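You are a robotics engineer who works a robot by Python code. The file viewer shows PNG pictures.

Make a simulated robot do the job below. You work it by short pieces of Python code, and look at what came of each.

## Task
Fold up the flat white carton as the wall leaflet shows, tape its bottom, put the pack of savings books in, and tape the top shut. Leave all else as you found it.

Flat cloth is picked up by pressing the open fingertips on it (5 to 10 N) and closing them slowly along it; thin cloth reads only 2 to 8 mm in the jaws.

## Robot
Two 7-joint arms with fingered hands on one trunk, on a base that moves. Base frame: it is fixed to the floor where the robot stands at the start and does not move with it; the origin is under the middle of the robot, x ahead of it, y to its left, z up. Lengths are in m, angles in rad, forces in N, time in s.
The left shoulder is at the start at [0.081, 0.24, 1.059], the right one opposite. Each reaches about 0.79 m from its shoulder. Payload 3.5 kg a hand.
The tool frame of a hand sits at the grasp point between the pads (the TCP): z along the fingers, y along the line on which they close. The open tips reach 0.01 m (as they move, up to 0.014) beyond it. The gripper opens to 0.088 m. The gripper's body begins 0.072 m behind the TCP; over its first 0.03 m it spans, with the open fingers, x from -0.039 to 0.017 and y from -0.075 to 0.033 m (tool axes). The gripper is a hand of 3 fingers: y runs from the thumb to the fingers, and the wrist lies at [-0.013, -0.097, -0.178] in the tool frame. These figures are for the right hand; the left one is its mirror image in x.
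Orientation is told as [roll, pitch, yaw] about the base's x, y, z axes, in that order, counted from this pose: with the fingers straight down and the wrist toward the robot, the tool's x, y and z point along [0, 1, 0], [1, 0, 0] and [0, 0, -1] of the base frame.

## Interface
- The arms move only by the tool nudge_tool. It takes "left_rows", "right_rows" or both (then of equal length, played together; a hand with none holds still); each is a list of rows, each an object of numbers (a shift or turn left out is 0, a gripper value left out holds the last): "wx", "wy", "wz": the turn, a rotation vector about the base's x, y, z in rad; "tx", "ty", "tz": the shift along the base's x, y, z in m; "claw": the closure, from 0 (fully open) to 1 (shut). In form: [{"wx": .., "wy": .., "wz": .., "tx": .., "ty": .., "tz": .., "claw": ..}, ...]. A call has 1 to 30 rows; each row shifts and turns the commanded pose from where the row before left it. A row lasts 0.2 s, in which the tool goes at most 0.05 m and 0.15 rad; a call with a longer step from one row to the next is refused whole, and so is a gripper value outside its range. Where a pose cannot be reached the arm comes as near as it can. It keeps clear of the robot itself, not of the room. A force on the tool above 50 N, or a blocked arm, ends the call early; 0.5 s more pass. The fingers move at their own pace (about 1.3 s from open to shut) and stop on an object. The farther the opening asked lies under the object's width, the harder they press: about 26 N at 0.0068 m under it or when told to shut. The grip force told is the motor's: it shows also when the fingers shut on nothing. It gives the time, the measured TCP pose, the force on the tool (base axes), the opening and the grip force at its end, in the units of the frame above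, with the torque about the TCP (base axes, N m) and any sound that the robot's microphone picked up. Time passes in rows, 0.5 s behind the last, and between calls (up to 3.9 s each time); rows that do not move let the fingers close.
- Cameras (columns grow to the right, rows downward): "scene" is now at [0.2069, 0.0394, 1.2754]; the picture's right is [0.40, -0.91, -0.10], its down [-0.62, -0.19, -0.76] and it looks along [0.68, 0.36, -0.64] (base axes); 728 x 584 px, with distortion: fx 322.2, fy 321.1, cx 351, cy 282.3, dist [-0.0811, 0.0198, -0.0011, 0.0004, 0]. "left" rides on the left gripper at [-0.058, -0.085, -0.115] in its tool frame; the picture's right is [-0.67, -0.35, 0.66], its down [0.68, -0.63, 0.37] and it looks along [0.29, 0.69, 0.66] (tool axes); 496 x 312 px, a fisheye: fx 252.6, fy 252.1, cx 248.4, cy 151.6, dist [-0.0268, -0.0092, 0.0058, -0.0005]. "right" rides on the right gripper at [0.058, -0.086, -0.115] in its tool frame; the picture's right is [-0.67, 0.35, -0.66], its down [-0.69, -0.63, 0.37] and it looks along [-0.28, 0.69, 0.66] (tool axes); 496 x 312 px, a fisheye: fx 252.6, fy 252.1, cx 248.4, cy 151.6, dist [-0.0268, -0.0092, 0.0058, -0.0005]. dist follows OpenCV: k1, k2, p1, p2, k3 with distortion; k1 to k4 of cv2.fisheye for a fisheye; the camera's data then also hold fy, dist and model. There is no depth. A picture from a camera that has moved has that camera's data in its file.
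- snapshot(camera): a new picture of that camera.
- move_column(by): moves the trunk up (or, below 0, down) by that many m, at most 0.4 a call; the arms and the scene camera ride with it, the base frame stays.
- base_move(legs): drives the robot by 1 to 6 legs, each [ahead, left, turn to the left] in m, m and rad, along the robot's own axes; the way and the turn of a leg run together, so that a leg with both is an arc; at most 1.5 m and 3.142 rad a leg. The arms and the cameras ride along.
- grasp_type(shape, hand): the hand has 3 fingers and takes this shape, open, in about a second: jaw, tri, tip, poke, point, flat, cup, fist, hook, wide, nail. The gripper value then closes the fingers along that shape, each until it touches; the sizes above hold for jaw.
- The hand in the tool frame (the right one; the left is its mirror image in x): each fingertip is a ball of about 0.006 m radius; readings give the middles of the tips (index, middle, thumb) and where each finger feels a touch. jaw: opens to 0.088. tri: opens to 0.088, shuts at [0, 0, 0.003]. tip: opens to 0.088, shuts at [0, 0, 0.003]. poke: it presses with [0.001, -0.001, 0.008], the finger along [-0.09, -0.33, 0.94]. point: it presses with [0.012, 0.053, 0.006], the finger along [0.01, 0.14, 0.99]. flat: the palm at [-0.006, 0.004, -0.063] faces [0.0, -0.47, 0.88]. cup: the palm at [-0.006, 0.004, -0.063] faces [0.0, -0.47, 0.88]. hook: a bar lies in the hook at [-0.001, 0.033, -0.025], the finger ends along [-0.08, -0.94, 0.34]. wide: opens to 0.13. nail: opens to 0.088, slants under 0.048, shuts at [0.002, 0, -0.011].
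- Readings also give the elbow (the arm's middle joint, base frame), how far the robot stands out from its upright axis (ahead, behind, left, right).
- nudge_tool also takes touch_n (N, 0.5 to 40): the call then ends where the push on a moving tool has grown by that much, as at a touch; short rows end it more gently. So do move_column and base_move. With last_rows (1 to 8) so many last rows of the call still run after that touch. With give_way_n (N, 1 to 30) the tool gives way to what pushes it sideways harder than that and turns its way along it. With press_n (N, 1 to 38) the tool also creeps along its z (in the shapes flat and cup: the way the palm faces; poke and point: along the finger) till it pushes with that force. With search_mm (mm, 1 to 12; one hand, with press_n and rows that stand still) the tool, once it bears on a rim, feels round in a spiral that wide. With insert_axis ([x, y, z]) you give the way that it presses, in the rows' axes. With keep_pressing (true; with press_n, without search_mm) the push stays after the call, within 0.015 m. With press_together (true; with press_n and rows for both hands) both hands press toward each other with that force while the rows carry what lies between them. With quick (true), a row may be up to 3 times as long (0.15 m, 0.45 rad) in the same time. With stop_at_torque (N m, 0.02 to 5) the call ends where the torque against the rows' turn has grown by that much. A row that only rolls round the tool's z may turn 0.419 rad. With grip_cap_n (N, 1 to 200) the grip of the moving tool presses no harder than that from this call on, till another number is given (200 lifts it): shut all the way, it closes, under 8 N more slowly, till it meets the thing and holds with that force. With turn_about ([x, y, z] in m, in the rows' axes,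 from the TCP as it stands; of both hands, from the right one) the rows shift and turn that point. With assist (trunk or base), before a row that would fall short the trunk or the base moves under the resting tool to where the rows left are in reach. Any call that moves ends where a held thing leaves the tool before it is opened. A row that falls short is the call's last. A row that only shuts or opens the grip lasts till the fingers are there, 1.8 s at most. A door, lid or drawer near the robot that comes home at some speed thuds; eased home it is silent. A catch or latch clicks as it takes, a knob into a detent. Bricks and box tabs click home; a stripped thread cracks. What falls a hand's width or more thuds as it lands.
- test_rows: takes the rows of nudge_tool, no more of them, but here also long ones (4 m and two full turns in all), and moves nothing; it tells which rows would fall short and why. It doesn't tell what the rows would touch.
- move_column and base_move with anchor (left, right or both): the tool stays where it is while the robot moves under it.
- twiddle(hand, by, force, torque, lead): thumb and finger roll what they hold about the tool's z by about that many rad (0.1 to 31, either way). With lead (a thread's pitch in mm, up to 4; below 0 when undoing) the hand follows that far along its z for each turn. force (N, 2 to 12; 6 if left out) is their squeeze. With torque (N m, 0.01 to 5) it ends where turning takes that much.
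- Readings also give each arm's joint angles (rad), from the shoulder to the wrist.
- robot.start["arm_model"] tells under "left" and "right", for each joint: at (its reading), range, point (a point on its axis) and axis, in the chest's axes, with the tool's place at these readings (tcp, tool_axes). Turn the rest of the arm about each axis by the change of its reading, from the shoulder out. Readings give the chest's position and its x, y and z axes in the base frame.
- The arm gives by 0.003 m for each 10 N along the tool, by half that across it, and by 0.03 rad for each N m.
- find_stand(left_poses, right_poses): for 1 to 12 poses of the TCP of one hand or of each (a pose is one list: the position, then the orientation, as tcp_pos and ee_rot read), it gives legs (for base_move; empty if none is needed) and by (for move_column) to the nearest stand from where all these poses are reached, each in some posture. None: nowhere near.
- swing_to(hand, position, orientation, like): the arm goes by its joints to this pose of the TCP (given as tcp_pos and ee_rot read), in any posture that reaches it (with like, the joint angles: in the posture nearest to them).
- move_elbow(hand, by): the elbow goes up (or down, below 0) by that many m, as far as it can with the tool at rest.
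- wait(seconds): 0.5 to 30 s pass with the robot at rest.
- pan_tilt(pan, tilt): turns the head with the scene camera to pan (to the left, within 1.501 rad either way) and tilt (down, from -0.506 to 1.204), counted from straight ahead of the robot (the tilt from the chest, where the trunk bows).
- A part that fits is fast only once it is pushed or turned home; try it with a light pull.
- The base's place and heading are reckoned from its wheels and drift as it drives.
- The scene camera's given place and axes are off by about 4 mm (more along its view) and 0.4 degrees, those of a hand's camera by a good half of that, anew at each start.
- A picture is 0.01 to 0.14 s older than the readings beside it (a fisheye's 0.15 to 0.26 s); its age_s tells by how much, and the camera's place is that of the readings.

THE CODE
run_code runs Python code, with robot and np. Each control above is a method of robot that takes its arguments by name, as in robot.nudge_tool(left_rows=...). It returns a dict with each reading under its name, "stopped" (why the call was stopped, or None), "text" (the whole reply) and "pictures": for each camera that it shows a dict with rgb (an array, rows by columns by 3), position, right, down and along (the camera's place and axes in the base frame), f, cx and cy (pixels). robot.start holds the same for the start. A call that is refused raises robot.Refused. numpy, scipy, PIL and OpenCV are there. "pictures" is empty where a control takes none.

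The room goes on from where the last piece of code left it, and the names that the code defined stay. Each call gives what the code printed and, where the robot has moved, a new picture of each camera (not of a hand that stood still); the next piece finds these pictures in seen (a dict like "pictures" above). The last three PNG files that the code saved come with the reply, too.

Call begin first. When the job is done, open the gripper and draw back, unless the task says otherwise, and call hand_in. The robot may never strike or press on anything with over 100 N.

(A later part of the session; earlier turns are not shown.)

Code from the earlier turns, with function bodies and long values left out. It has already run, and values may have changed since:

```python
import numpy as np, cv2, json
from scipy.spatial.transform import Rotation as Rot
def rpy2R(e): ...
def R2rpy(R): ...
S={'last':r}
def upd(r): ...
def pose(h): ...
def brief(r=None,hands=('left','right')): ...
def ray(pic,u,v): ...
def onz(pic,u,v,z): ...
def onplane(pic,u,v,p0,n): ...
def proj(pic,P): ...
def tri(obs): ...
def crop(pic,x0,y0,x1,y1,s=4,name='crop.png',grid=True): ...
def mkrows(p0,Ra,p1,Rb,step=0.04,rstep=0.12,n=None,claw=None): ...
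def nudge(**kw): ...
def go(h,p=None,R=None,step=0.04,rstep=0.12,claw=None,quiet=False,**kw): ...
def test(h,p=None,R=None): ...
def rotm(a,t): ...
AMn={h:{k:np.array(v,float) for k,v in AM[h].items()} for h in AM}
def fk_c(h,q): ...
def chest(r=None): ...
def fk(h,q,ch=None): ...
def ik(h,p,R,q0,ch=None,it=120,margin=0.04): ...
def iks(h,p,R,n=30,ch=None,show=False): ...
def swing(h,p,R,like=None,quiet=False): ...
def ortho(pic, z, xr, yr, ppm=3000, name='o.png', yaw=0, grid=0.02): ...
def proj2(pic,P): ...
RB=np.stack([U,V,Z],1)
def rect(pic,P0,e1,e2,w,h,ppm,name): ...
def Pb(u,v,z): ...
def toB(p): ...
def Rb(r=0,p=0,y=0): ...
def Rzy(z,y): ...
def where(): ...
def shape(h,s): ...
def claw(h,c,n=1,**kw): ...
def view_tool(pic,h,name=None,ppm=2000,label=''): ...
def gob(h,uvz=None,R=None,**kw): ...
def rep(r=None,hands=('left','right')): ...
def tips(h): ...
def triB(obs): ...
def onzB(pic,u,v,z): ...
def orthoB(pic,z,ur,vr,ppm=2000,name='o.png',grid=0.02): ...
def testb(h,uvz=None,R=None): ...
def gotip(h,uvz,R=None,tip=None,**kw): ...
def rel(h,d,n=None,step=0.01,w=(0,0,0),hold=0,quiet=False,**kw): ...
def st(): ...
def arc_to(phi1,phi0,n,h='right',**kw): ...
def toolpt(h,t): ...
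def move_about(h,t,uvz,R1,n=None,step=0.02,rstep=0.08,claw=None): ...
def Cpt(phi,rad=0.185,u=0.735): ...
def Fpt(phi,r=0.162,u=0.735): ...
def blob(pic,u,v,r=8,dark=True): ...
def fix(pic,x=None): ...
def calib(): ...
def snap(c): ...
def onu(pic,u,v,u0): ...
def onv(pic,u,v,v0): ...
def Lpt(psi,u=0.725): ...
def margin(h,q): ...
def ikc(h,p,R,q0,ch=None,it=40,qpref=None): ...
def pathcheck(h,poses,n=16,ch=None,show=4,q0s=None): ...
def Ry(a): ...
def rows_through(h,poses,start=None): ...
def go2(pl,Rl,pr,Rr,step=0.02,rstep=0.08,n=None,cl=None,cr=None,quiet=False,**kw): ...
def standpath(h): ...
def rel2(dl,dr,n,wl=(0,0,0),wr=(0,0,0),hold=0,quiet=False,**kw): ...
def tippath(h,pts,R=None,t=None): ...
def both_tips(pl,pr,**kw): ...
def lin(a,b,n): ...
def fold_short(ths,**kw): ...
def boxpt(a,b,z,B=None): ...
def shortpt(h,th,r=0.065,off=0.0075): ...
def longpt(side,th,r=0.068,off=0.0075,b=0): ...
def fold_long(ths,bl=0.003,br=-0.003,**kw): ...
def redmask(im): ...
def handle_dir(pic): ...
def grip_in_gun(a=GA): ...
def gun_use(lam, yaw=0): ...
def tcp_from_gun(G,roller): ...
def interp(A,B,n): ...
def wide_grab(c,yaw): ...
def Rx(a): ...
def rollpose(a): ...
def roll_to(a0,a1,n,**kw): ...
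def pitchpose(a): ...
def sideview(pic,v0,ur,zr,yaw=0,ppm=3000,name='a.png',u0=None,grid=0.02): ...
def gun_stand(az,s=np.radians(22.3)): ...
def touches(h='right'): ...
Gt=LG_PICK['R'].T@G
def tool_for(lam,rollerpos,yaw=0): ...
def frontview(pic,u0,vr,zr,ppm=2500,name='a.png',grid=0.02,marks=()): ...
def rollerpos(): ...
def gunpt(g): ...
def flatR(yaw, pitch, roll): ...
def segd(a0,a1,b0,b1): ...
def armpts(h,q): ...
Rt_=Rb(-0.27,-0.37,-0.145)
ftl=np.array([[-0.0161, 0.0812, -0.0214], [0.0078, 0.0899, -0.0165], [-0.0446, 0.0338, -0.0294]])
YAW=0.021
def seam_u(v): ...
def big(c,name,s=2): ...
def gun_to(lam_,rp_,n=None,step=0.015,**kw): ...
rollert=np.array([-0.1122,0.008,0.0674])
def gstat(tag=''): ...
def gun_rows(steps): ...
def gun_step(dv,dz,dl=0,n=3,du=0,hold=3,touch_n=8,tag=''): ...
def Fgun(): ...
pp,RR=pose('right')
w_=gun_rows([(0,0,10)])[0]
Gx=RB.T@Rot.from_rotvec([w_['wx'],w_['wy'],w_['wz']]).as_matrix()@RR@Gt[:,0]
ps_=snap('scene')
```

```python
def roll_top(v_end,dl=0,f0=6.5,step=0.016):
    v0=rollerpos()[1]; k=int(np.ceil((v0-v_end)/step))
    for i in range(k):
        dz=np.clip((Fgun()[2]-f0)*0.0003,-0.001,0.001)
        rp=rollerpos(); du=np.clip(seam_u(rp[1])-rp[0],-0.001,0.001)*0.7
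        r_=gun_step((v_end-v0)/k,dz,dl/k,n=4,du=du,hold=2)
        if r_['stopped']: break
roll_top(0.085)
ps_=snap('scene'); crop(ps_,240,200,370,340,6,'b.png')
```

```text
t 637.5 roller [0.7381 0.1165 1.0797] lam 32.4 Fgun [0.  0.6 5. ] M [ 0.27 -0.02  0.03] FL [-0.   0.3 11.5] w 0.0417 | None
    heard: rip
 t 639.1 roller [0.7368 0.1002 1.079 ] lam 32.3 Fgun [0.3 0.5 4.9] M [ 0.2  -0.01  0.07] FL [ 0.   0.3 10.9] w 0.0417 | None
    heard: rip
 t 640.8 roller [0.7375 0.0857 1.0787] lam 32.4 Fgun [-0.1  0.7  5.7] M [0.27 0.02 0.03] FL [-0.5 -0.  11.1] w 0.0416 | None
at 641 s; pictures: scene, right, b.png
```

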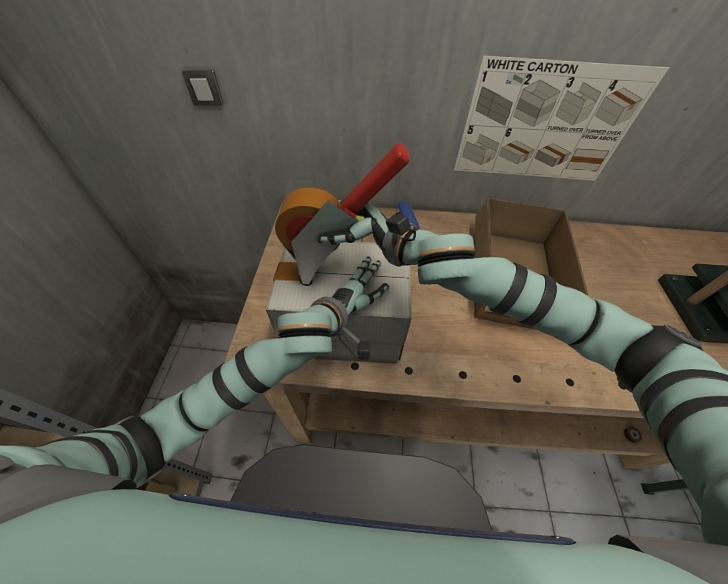

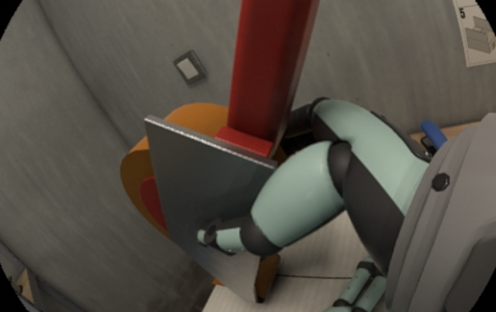

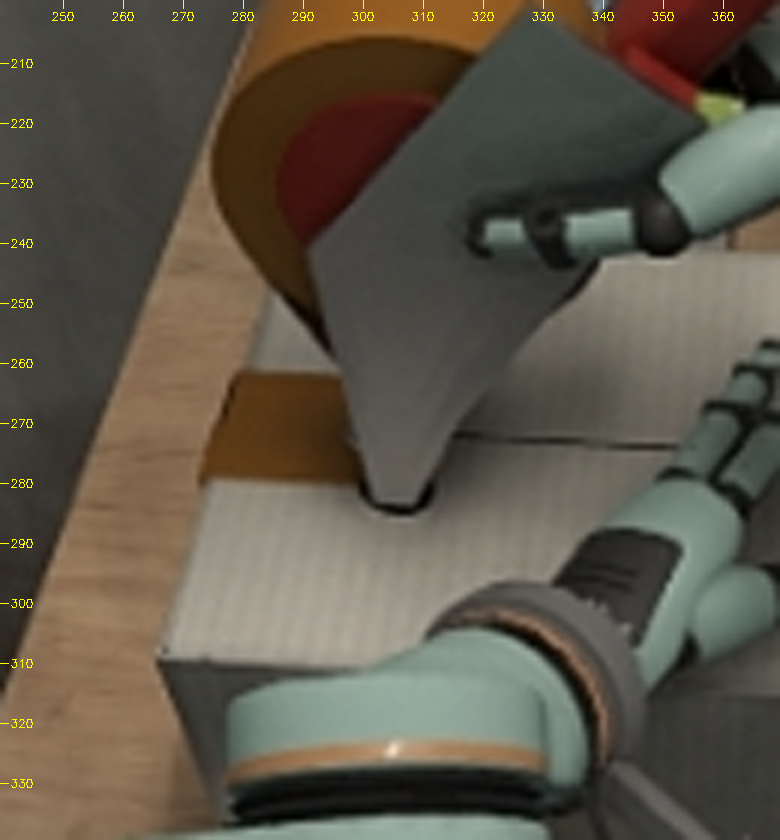

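```python
gun_step(0,-0.001,0,n=1,hold=2)
r=rel('left',[0,0,0.015],step=0.005,hold=1,quiet=True); gstat()
r=rel('left',[-0.14,0.06,0.0],step=0.03,quiet=True); gstat(); rep(r,('left',))
ps_=snap('scene'); crop(ps_,250,200,430,340,5,'b.png')
```

```text
t 641.9 roller [0.7363 0.0849 1.0784] lam 32.4 Fgun [-0.6  0.   6.9] M [ 0.24 -0.05  0.01] FL [-0.5  0.3 11. ] w 0.0416 | None
 t 643.8 roller [0.7378 0.0839 1.0785] lam 32.4 Fgun [0.  0.1 6.8] M [0.29 0.08 0.05] FL [-0.5 -0.1 -0.6] w 0.0416 | None
    heard: rip
 t 645.6 roller [0.738  0.0838 1.0783] lam 32.4 Fgun [-1.  -0.2  9.1] M [0.28 0.05 0.03] FL [-0.1 -0.5 -0.2] w 0.0416 | None
t 645.6 stopped: None
  left [0.5594, 0.0387, 1.0411] rpy [-0.264, -0.35, -0.147] F [-0.1, -0.5, -0.2] M [0.03, -0.01, 0.03] w 0.058 g 0.1 q [-0.14, 0.56, -0.82, 2.46, 0.05, -1.25, 1.28] elb [0.26, 0.34, 1.09]
  >> right_touch: [[0.0059, 0.0287, 0.0032], [-0.0078, 0.0284, 0.0024], [-0.0001, -0.0265, 0.0035]]
at 646 s; pictures: scene, left, b.png
```

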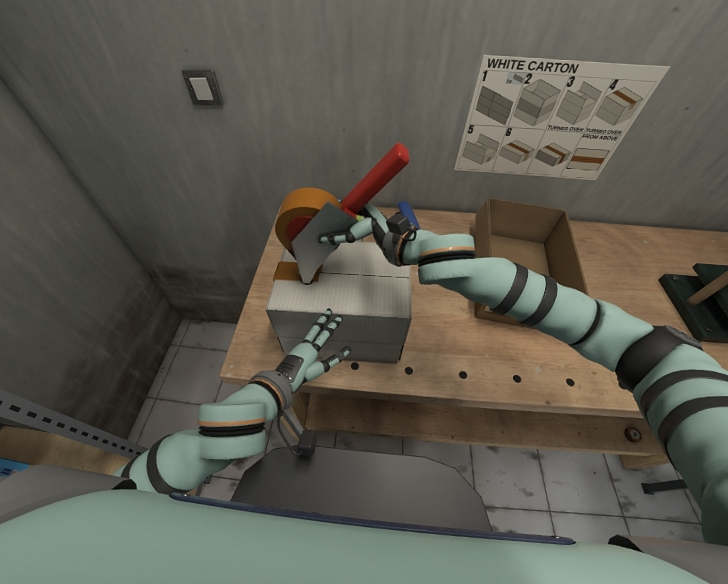

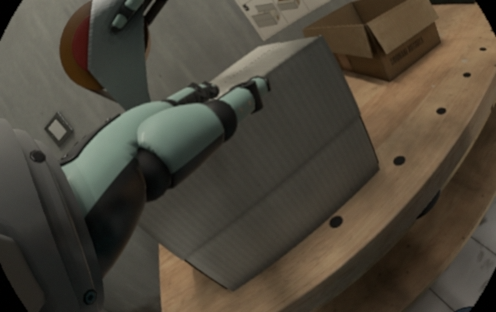

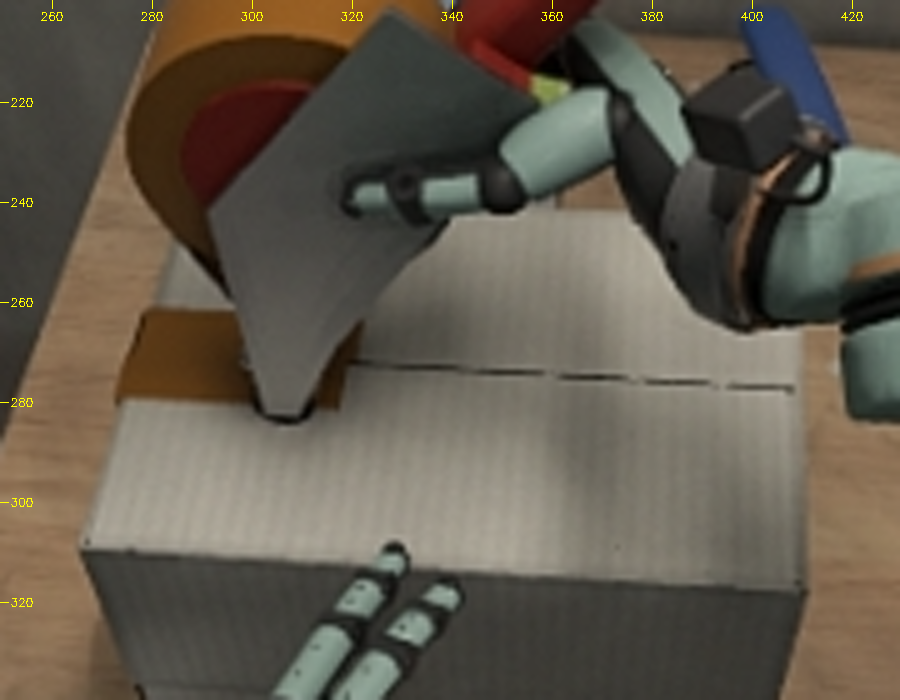

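```python
roll_top(-0.065,f0=7,step=0.02)
ps_=snap('scene'); crop(ps_,250,200,430,340,5,'b.png')
```

```text
t 647.0 roller [0.7408 0.067  1.0795] lam 32.4 Fgun [-0.3  0.1  5.3] M [ 0.26 -0.01  0.02] FL [-0.1 -0.1 -0.1] w 0.0416 | None
 t 648.4 roller [0.7394 0.0472 1.0785] lam 32.5 Fgun [0.4 0.4 5.9] M [ 0.26 -0.08 -0.02] FL [0.  0.1 0.3] w 0.0418 | None
    heard: rip
 t 649.8 roller [0.7378 0.0292 1.0788] lam 32.5 Fgun [0.  0.7 6.1] M [ 0.28 -0.05  0.01] FL [ 0.  -0.1  0.2] w 0.0418 | None
    heard: rip
 t 651.2 roller [0.7391 0.0097 1.0779] lam 32.5 Fgun [ 0.  -0.3  6.2] M [ 0.3  -0.1   0.01] FL [-0.3  0.   0.1] w 0.0418 | None
    heard: rip
 t 652.6 roller [ 0.7409 -0.0086  1.0767] lam 32.5 Fgun [-0.2  0.5  5.8] M [ 0.31 -0.04  0.  ] FL [ 0.1 -0.  -0.2] w 0.0418 | None
    heard: rip
 t 654.0 roller [ 0.7409 -0.026   1.0786] lam 32.6 Fgun [-0.1  0.3  6.6] M [ 0.33 -0.1  -0.01] FL [-0.   0.2  0.2] w 0.0416 | None
 t 655.6 roller [ 0.7402 -0.0442  1.0768] lam 32.5 Fgun [-0.1  0.4  6.9] M [ 0.35 -0.07 -0.01] FL [0.2 0.2 0.1] w 0.0416 | None
    heard: rip
 t 657.0 roller [ 0.7388 -0.0627  1.0772] lam 32.6 Fgun [0.3 0.5 6.7] M [ 0.39 -0.05  0.  ] FL [-0.6  0.3 -0.2] w 0.0418 | None
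    heard: rip
at 657 s; pictures: scene, right, b.png
```

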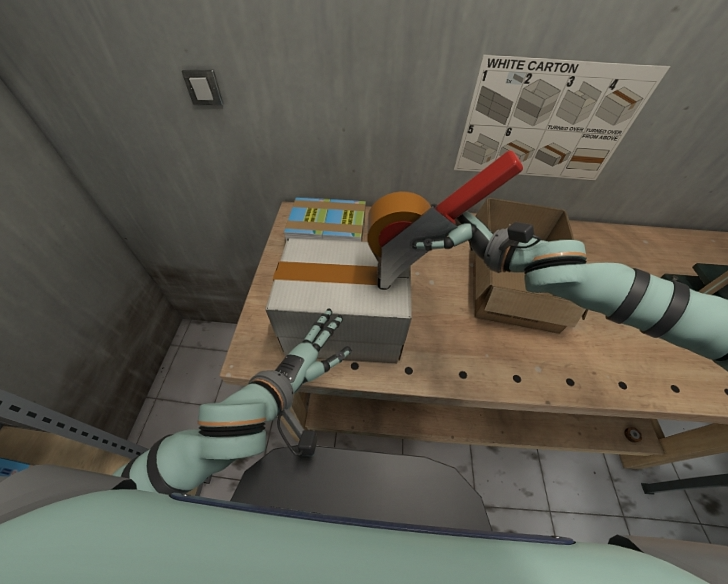

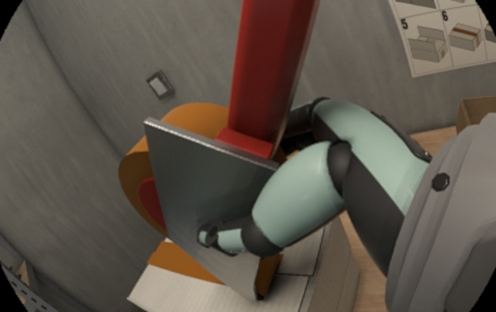

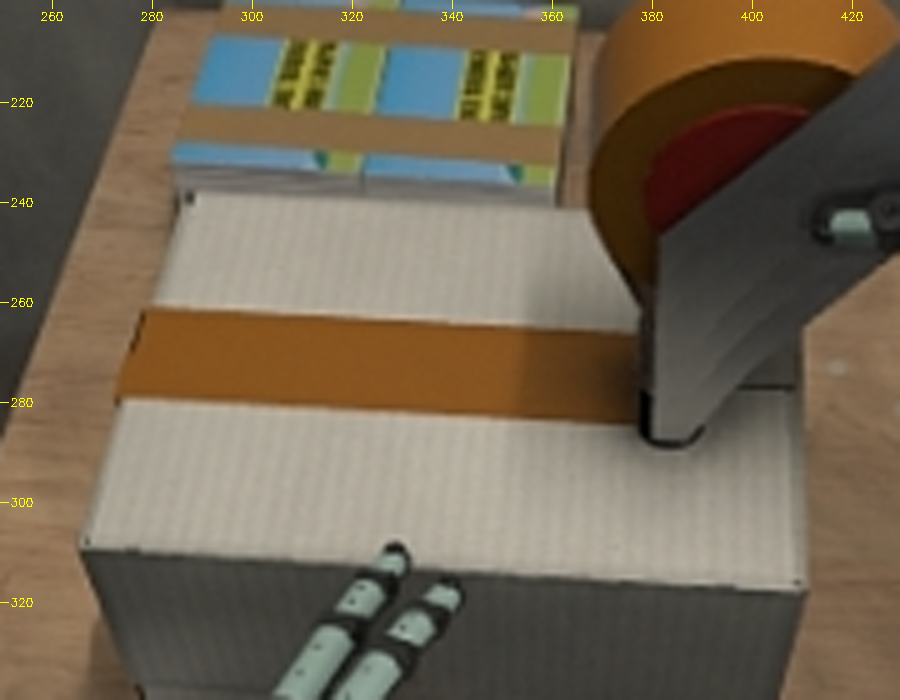

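```python
def left_to(thumb,n=None,step=0.03,**kw):
    rows_=move_about('left',ftl[2],np.array(thumb),Rt_,n=n,step=step)+[{'tx':0.}]*kw.pop('hold',0)
    return nudge(left_rows=rows_,**kw)
r=left_to((0.60,0.07,1.10)); r=left_to((0.711,0.07,1.098)); gstat()
r=left_to((0.711,0.07,1.079),step=0.005,touch_n=10,hold=2); gstat(); print(np.round(tips('left'),4),touches('left'))
```

```text
t 659.4 roller [ 0.7388 -0.0635  1.0773] lam 32.4 Fgun [0.4 0.7 7.5] M [ 0.29 -0.07 -0.02] FL [-0.2  0.1  0. ] w 0.0416 | None
 t 660.9 roller [ 0.7393 -0.0636  1.0772] lam 32.4 Fgun [-0.6 -0.2  7.6] M [ 0.27 -0.11  0.01] FL [0.  0.4 1.6] w 0.0416 | None
[[0.7658 0.089  1.085 ]
 [0.7815 0.1098 1.0785]
 [0.7117 0.0698 1.0792]] ['left_touch: [-, [0.0087, 0.0919, -0.0164], [-0.0445, 0.0323, -0.0241]]']
at 661 s; pictures: scene, left
```

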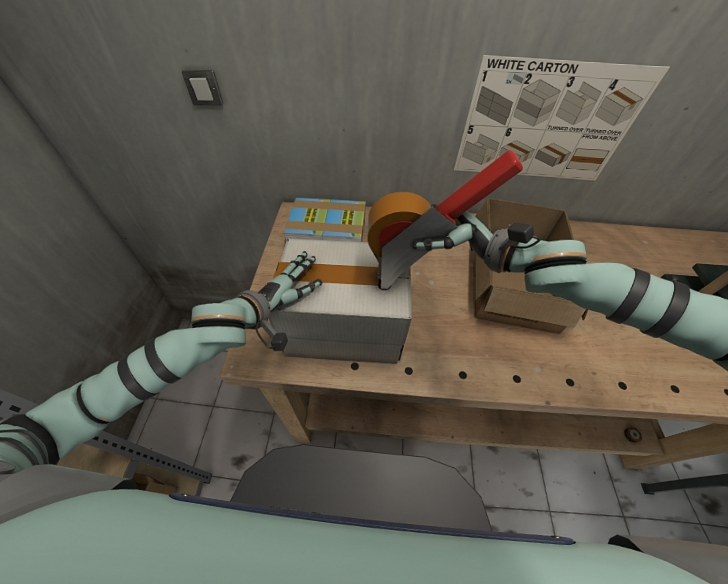

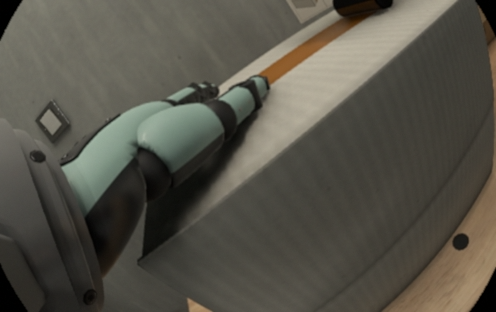

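```python
for i in range(4):
    r=rel('left',[0,0,-0.002],n=2,touch_n=8,hold=3,quiet=True); gstat()
    if toB(r['left_mean force'])[2]>9.5: break
qq=np.array(S['last']['right_joint angles'])
for lam_,rp_ in [(40,(0.741,-0.09,1.08)),(55,(0.741,-0.105,1.08)),(70,(0.741,-0.11,1.06)),(80,(0.741,-0.10,1.04)),(90,(0.741,-0.10,1.02)),(100,(0.741,-0.10,1.01)),(110,(0.741,-0.10,1.00))]:
    pp,RR=tool_for(lam_,rp_,YAW)
    for k in range(3): qq,e=ikc('right',pp,RR,qq)
    aR=armpts('right',qq)
    print(lam_,rp_,'e%.4f'%e,np.round(qq,2).tolist(),'tcp',np.round(aR['tcp'],3),'wr',np.round(aR['wr'],3),'el',np.round(aR['el'],3),'cam',np.round(aR['cam'],3))
print(AMn['right']['range'])
```

```text
t 662.3 roller [ 0.7391 -0.0635  1.0772] lam 32.4 Fgun [-0.1 -0.1  7.5] M [ 0.27 -0.04  0.01] FL [-0.   0.7  3.8] w 0.0416 | None
 t 663.5 roller [ 0.7388 -0.0635  1.0772] lam 32.4 Fgun [ 0.  -0.6  6.8] M [ 0.24 -0.12  0.03] FL [0.1 0.5 6.7] w 0.0416 | None
 t 665.0 roller [ 0.7385 -0.0637  1.0772] lam 32.4 Fgun [0.  0.3 6.7] M [ 0.27 -0.09 -0.04] FL [ 0.4 -0.2  9.6] w 0.0416 | None
40 (0.741, -0.09, 1.08) e0.0001 [0.7, 1.14, -1.0, 1.94, 0.67, 0.1, 1.97] tcp [ 0.734 -0.142  1.2  ] wr [ 0.641 -0.322  1.211] el [ 0.447 -0.525  1.272] cam [ 0.651 -0.251  1.273]
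55 (0.741, -0.105, 1.08) e0.0002 [0.61, 1.13, -1.05, 1.77, 0.61, 0.56, 1.89] tcp [ 0.735 -0.187  1.183] wr [ 0.642 -0.363  1.147] el [ 0.431 -0.526  1.254] cam [ 0.651 -0.31   1.225]
70 (0.741, -0.11, 1.06) e0.0002 [0.54, 0.98, -1.12, 1.48, 0.47, 1.01, 1.85] tcp [ 0.735 -0.215  1.138] wr [ 0.642 -0.377  1.058] el [ 0.432 -0.502  1.21 ] cam [ 0.652 -0.346  1.148]
80 (0.741, -0.1, 1.04) e0.0001 [0.52, 0.8, -1.15, 1.22, 0.38, 1.29, 1.84] tcp [ 0.735 -0.217  1.099] wr [ 0.642 -0.362  0.992] el [ 0.44  -0.463  1.17 ] cam [ 0.652 -0.347  1.086]
90 (0.741, -0.1, 1.02) e0.0001 [0.52, 0.57, -1.17, 0.83, 0.24, 1.64, 1.86] tcp [ 0.736 -0.226  1.057] wr [ 0.642 -0.35   0.928] el [ 0.45  -0.406  1.134] cam [ 0.652 -0.351  1.022]
100 (0.741, -0.1, 1.01) e0.0074 [0.59, 0.23, -1.21, 0.2, 0.13, 2.11, 1.9] tcp [ 0.732 -0.23   1.03 ] wr [ 0.636 -0.33   0.883] el [ 0.468 -0.305  1.115] cam [ 0.648 -0.347  0.975]
110 (0.741, -0.1, 1.0) e0.0404 [0.57, 0.11, -0.49, 0.07, -0.53, 2.22, 1.99] tcp [ 0.721 -0.227  1.032] wr [ 0.621 -0.3    0.871] el [ 0.473 -0.279  1.117] cam [ 0.635 -0.333  0.959]
[[-1.15192  2.96706]
 [-0.40143  2.56563]
 [-2.56563  2.56563]
 [ 0.03491  2.51327]
 [-2.86234  2.86234]
 [-2.86234  2.86234]
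 [-3.00197  3.00197]]
at 665 s; pictures: scene
```

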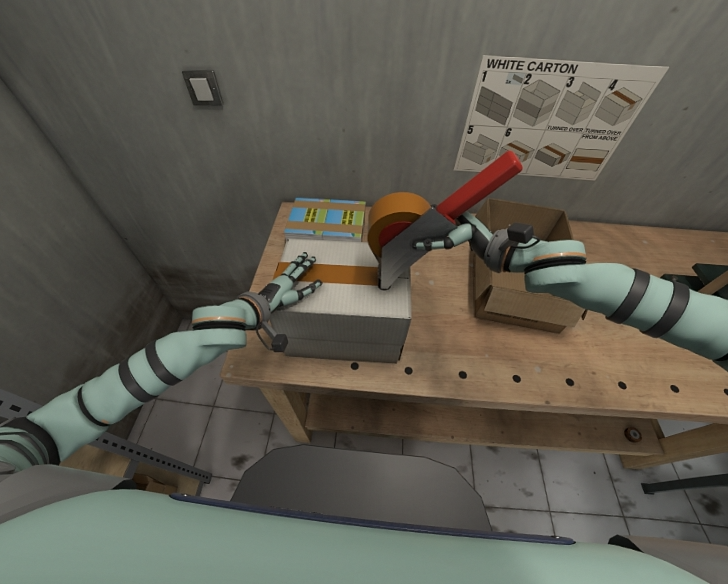

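```python
r=rel('left',[0,0,-0.0015],n=2,touch_n=8,hold=1,quiet=True)
roll_top(-0.102,dl=14,f0=5.5,step=0.013)
pr=big('right','a.png'); ps_=snap('scene'); crop(ps_,340,200,470,340,6,'b.png')
```

```text
t 667.9 roller [ 0.7393 -0.0774  1.0773] lam 36.9 Fgun [0.1 0.4 4.6] M [ 0.22 -0.07  0.02] FL [ 0.6 -0.1 14.1] w 0.0416 | None
    heard: rip
 t 669.9 roller [ 0.7418 -0.0899  1.0762] lam 41.8 Fgun [-0.1  0.4  4.7] M [ 0.27 -0.02  0.  ] FL [-0.5  0.3 14. ] w 0.0416 | None
    heard: rip
 t 671.6 roller [ 0.742  -0.1026  1.0762] lam 46.6 Fgun [-0.1  0.2  3.7] M [ 0.22 -0.04 -0.02] FL [-1.  -2.  13.2] w 0.0417 | None
at 672 s; pictures: scene, right, a.png, b.png
```

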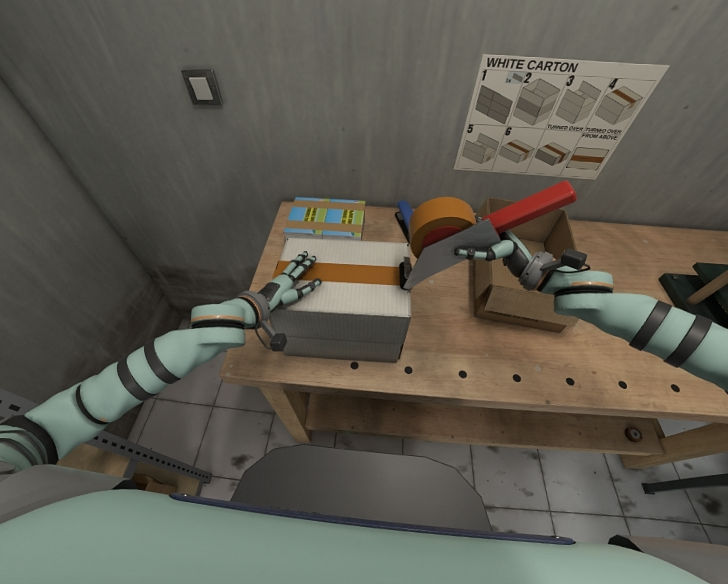

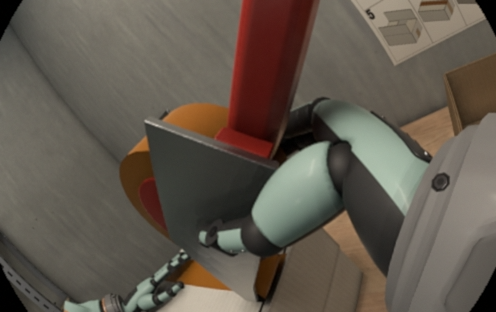

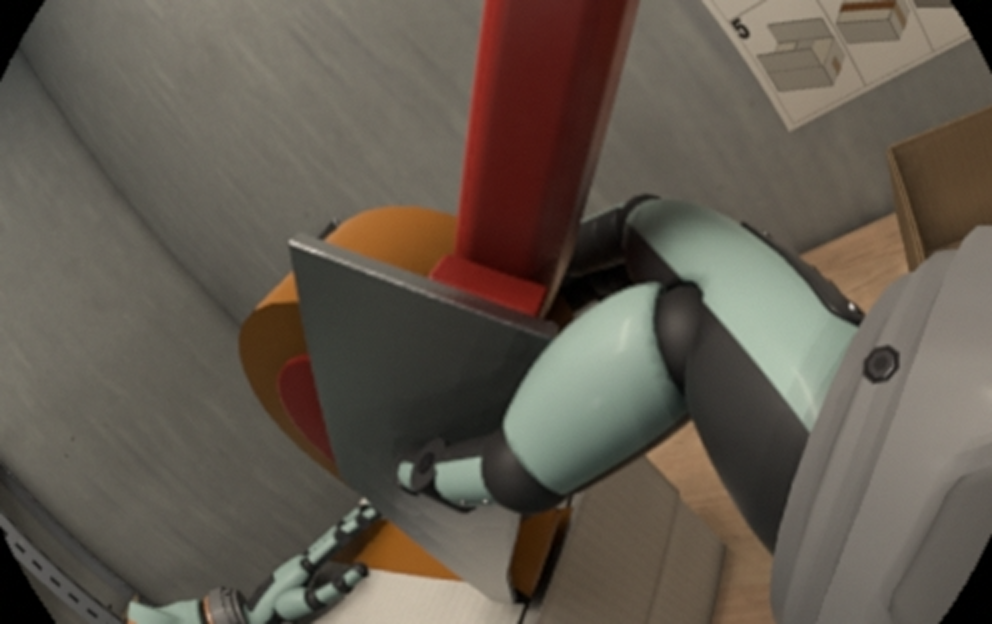

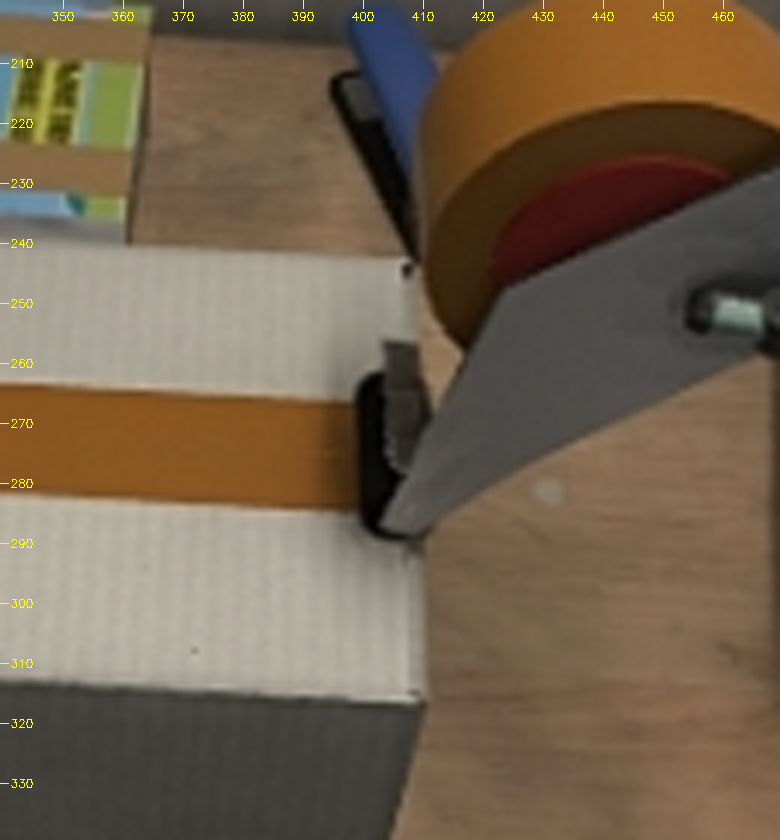

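```python
rollert_nom=rollert.copy()
pp,RR=pose('right'); rollert=rollert_nom+RR.T@(RB@np.array([0,0.0095,0.008])); print(rollert,rollerpos())
gun_step(-0.002,-0.001,10,n=4)
gun_step(-0.003,-0.001,10,n=4)
gun_step(-0.004,-0.002,3,n=3)
pr=big('right','a.png'); ps_=snap('scene'); crop(ps_,360,220,490,350,6,'b.png')
```

```text
[-0.10404164  0.00827546  0.0767603 ] [ 0.74204069 -0.09310135  1.08418381]
 t 674.4 roller [ 0.7442 -0.0928  1.0838] lam 56.8 Fgun [ 0.1 -0.3  4.2] M [0.32 0.   0.03] FL [-0.8 -2.2 14.2] w 0.0417 | None
 t 676.2 roller [ 0.7424 -0.096   1.083 ] lam 67.0 Fgun [-0.6  0.   3.5] M [ 0.36 -0.01  0.01] FL [-0.8 -1.8 13.3] w 0.0417 | None
 t 677.8 roller [ 0.7429 -0.1004  1.0791] lam 69.7 Fgun [0.3 0.1 5. ] M [ 0.52 -0.05 -0.01] FL [-0.4 -2.8 13.4] w 0.0417 | None
at 678 s; pictures: scene, right, a.png, b.png
```

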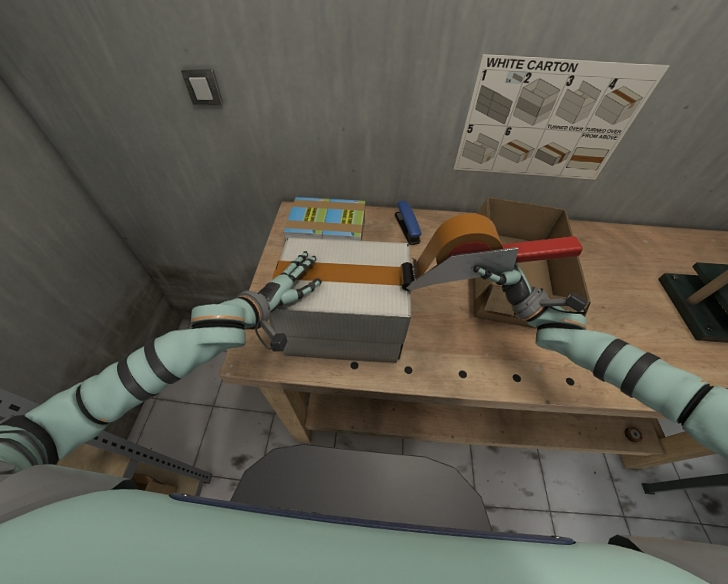

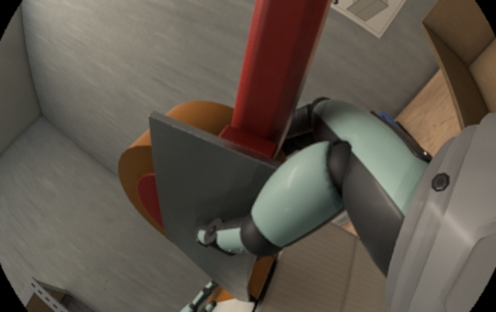

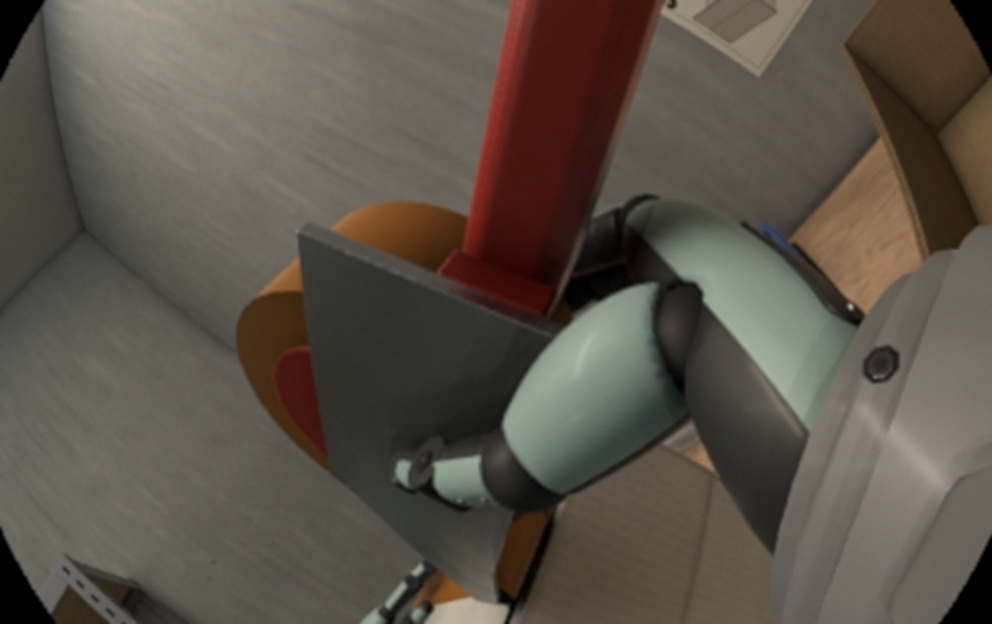

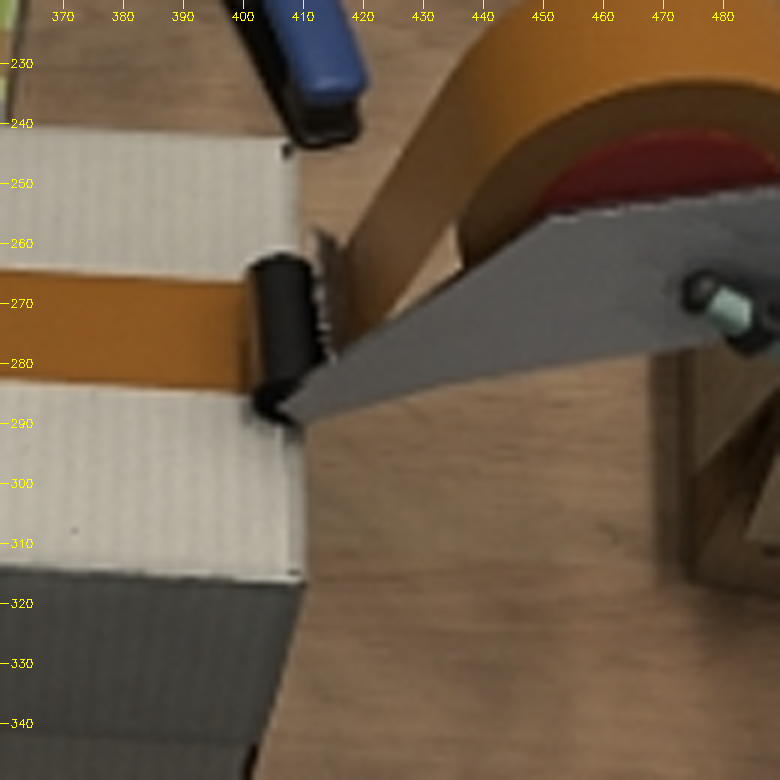

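```python
def follow(nsteps,f0=4.0,ds=0.004,k=0.001,dl=0,stop=None):
    for i in range(nsteps):
        F=Fgun()[1:]; m=np.linalg.norm(F); n_=F/m; t_=np.array([-n_[1],n_[0]])
        d_=ds*t_+np.clip(k*(m-f0),-0.003,0.003)*n_
        rp=rollerpos(); du=np.clip(seam_u(rp[1])-rp[0],-0.001,0.001)*0.5
        r_=gun_step(d_[0],d_[1],dl,n=2,du=du,hold=5)
        if r_['stopped'] or (stop and stop()): break
follow(5)
pr=big('right','a.png'); ps_=snap('scene'); crop(ps_,360,220,490,350,6,'b.png')
```

```text
t 679.4 roller [ 0.7411 -0.1031  1.0808] lam 69.5 Fgun [0.1 0.4 4.7] M [ 0.46 -0.06  0.02] FL [-0.1 -2.3 13.8] w 0.0417 | None
 t 681.3 roller [ 0.7421 -0.1091  1.0814] lam 69.2 Fgun [ 0.2 -2.5  4.1] M [0.2  0.02 0.  ] FL [-1.2 -1.  13.1] w 0.0417 | None
 t 682.9 roller [ 0.7431 -0.1135  1.0763] lam 68.5 Fgun [-0.3  0.  -0.1] M [-0.02  0.   -0.02] FL [-1.1 -1.1 13.5] w 0.0417 | None
 t 684.7 roller [ 0.7429 -0.1102  1.079 ] lam 68.5 Fgun [ 0.  -0.5 -0.2] M [-0.03  0.02 -0.02] FL [-1.3 -1.1 13.2] w 0.0417 | None
 t 686.5 roller [ 0.7422 -0.1043  1.0785] lam 68.9 Fgun [ 0.1 -0.9 -0.2] M [-0.09  0.03 -0.05] FL [-1.1 -1.3 13.7] w 0.0417 | None
at 687 s; pictures: scene, right, a.png, b.png
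```

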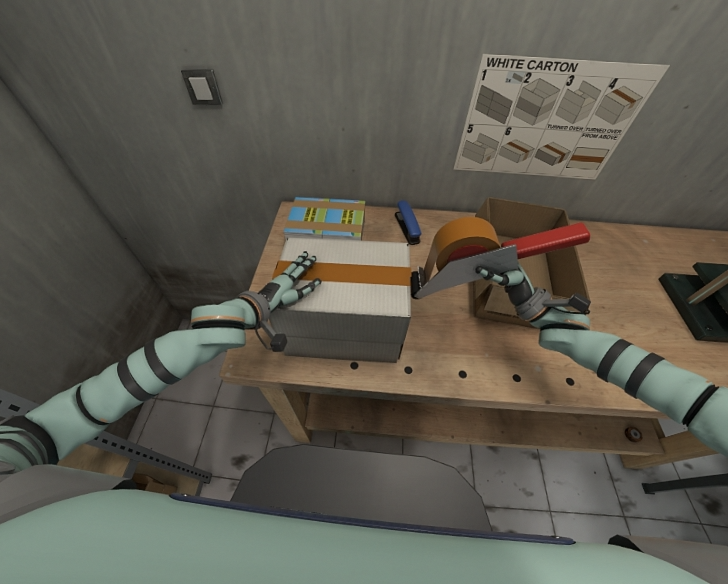

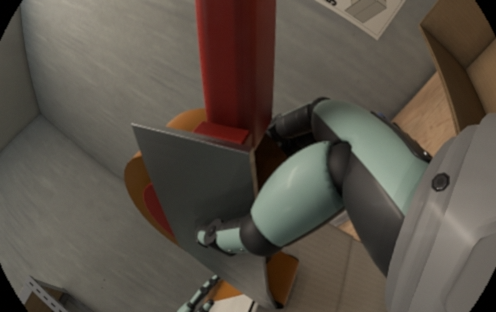

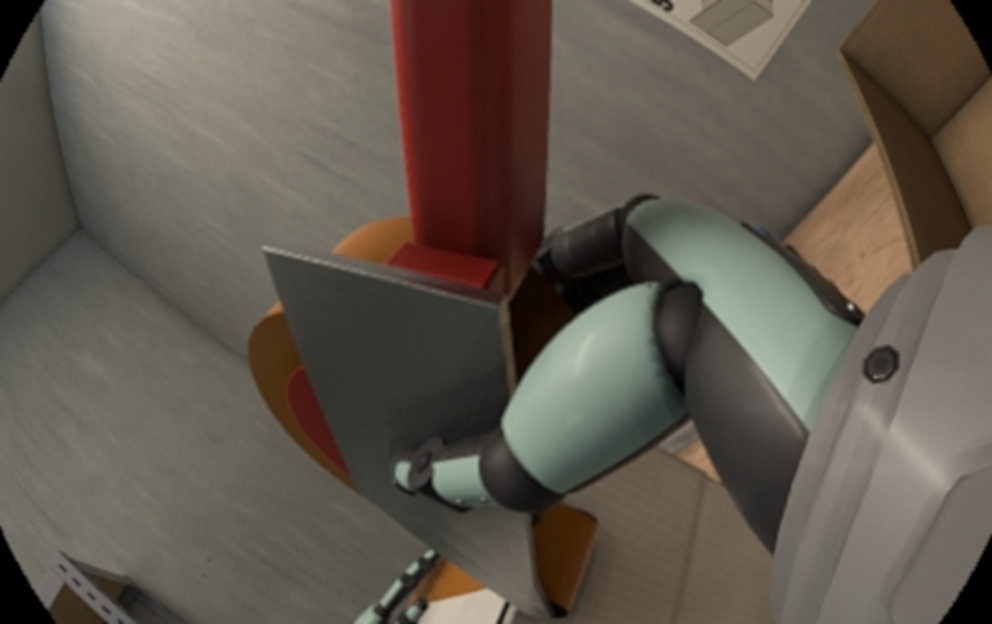

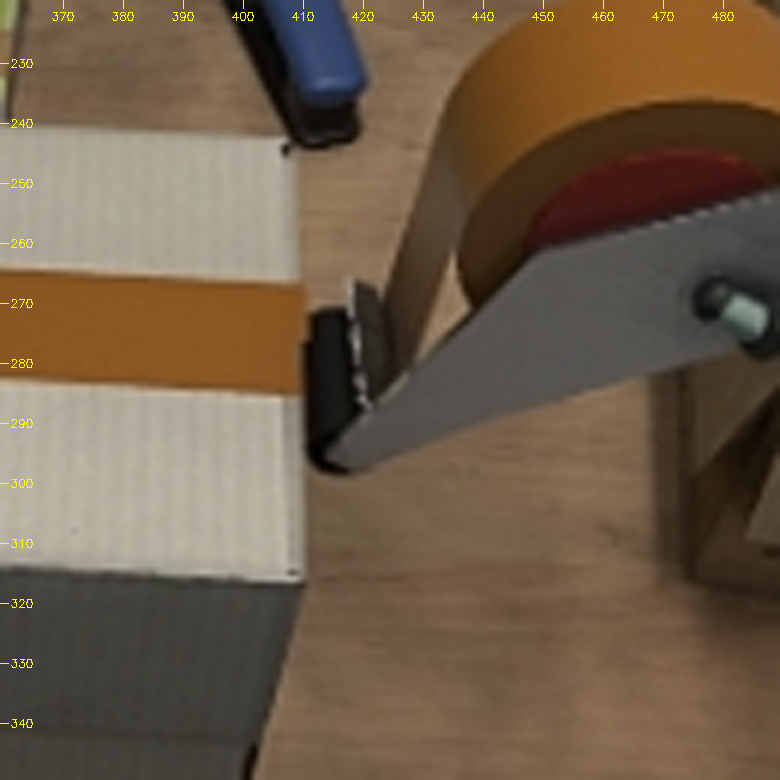

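```python
def hand_step(dv,dz,dl,n=3,hold=4,touch_n=8,du=0):
    w_=rotm([0,0,1],YAW)@np.array([1.,0,0])*np.radians(dl)
    r_=rel('right',[du-np.tan(YAW)*dv,dv,dz],n=n,w=w_,hold=hold,quiet=True,touch_n=touch_n); gstat(); print('     tcp',np.round(toB(pose('right')[0]),4),'wrist z %.3f'%toolpt('right',[-0.013,-0.097,-0.178])[2]); return r_
for i in range(3):
    hand_step(0,0,5)
pr=big('right','a.png'); ps_=snap('scene'); crop(ps_,380,220,510,350,6,'b.png')
```

```text
t 688.9 roller [ 0.7428 -0.0989  1.0891] lam 74.1 Fgun [-0.3 -1.3  0. ] M [-0.12 -0.01 -0.02] FL [-1.2 -1.2 12.8] w 0.0418 | None
     tcp [ 0.7379 -0.2143  1.1479] wrist z 1.057
 t 690.8 roller [ 0.7423 -0.0939  1.099 ] lam 79.2 Fgun [ 0.  -1.4  0. ] M [-0.16  0.01 -0.01] FL [-1.6 -1.7 12.7] w 0.0417 | None
     tcp [ 0.7372 -0.2141  1.1472] wrist z 1.043
 t 692.4 roller [ 0.7425 -0.091   1.1088] lam 83.8 Fgun [-0.1 -1.6 -0.2] M [-0.12  0.03  0.01] FL [-1.1 -1.6 13.1] w 0.0417 | None
     tcp [ 0.7372 -0.2146  1.1473] wrist z 1.031
at 692 s; pictures: scene, right, a.png, b.png
```

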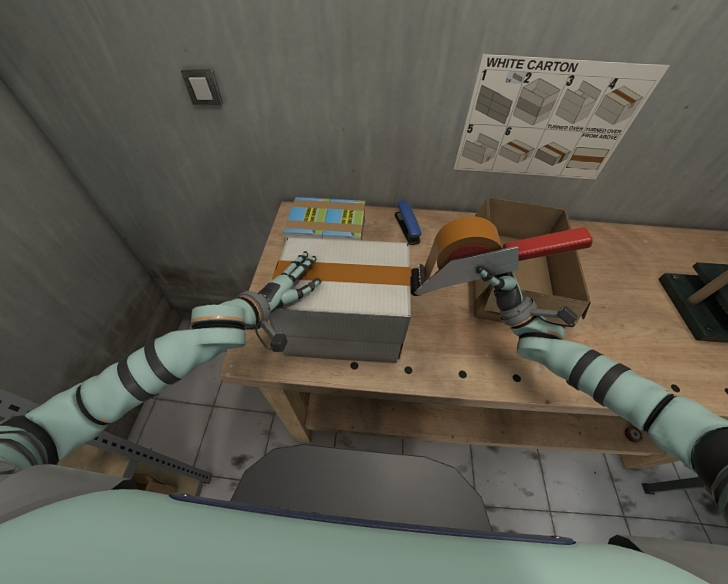

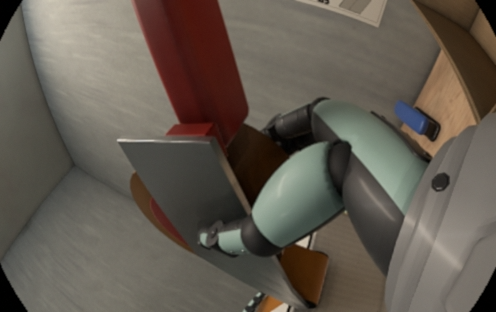

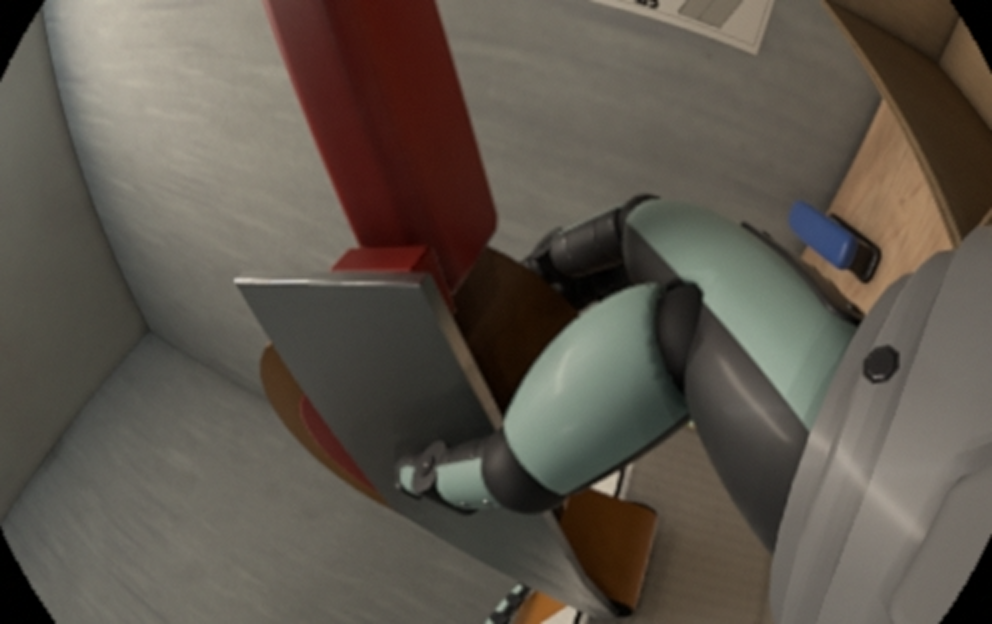

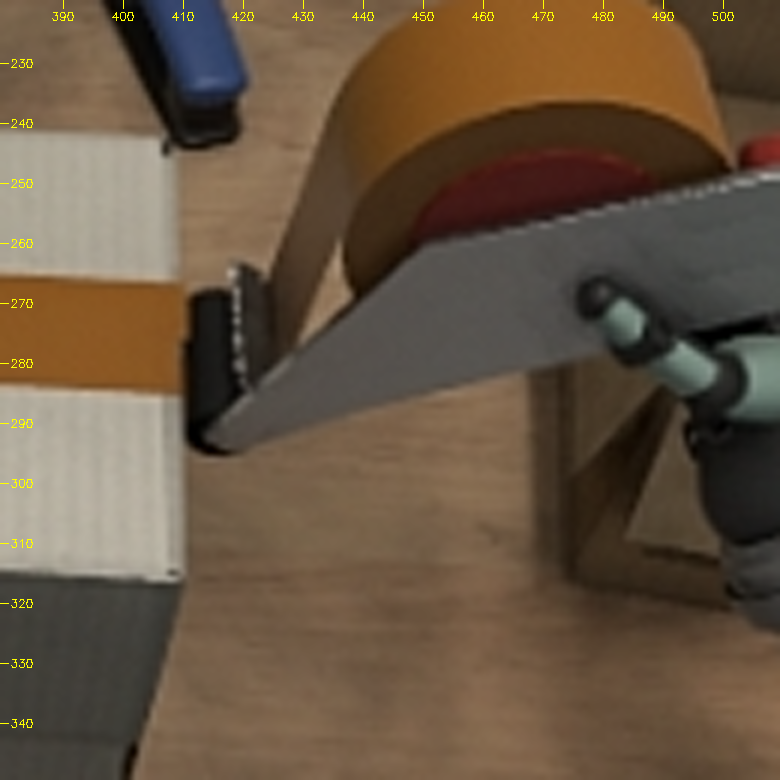

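```python
for i in range(3):
    hand_step(0.0005,-0.013,0,n=4)
pr=snap('right'); crop(pr,220,200,400,312,5,'a.png'); ps_=snap('scene'); crop(ps_,380,220,510,350,6,'b.png')
```

```text
t 694.2 roller [ 0.7429 -0.0904  1.0961] lam 83.8 Fgun [ 0.5 -1.3  0.1] M [-0.16 -0.   -0.06] FL [-0.9 -1.8 12.9] w 0.0422 | None
     tcp [ 0.7376 -0.214   1.1346] wrist z 1.019
 t 696.1 roller [ 0.7423 -0.0897  1.0848] lam 83.8 Fgun [ 0.1 -1.6  0.2] M [-0.12 -0.01 -0.06] FL [-1.4 -1.3 13.3] w 0.0422 | None
     tcp [ 0.737  -0.2133  1.1233] wrist z 1.007
 t 697.9 roller [ 0.7426 -0.0891  1.0718] lam 83.8 Fgun [-0.2 -1.7 -0.1] M [-0.14 -0.    0.  ] FL [-0.5 -1.9 13.4] w 0.0422 | None
     tcp [ 0.7372 -0.2127  1.1103] wrist z 0.994
at 698 s; pictures: scene, right, a.png, b.png
```

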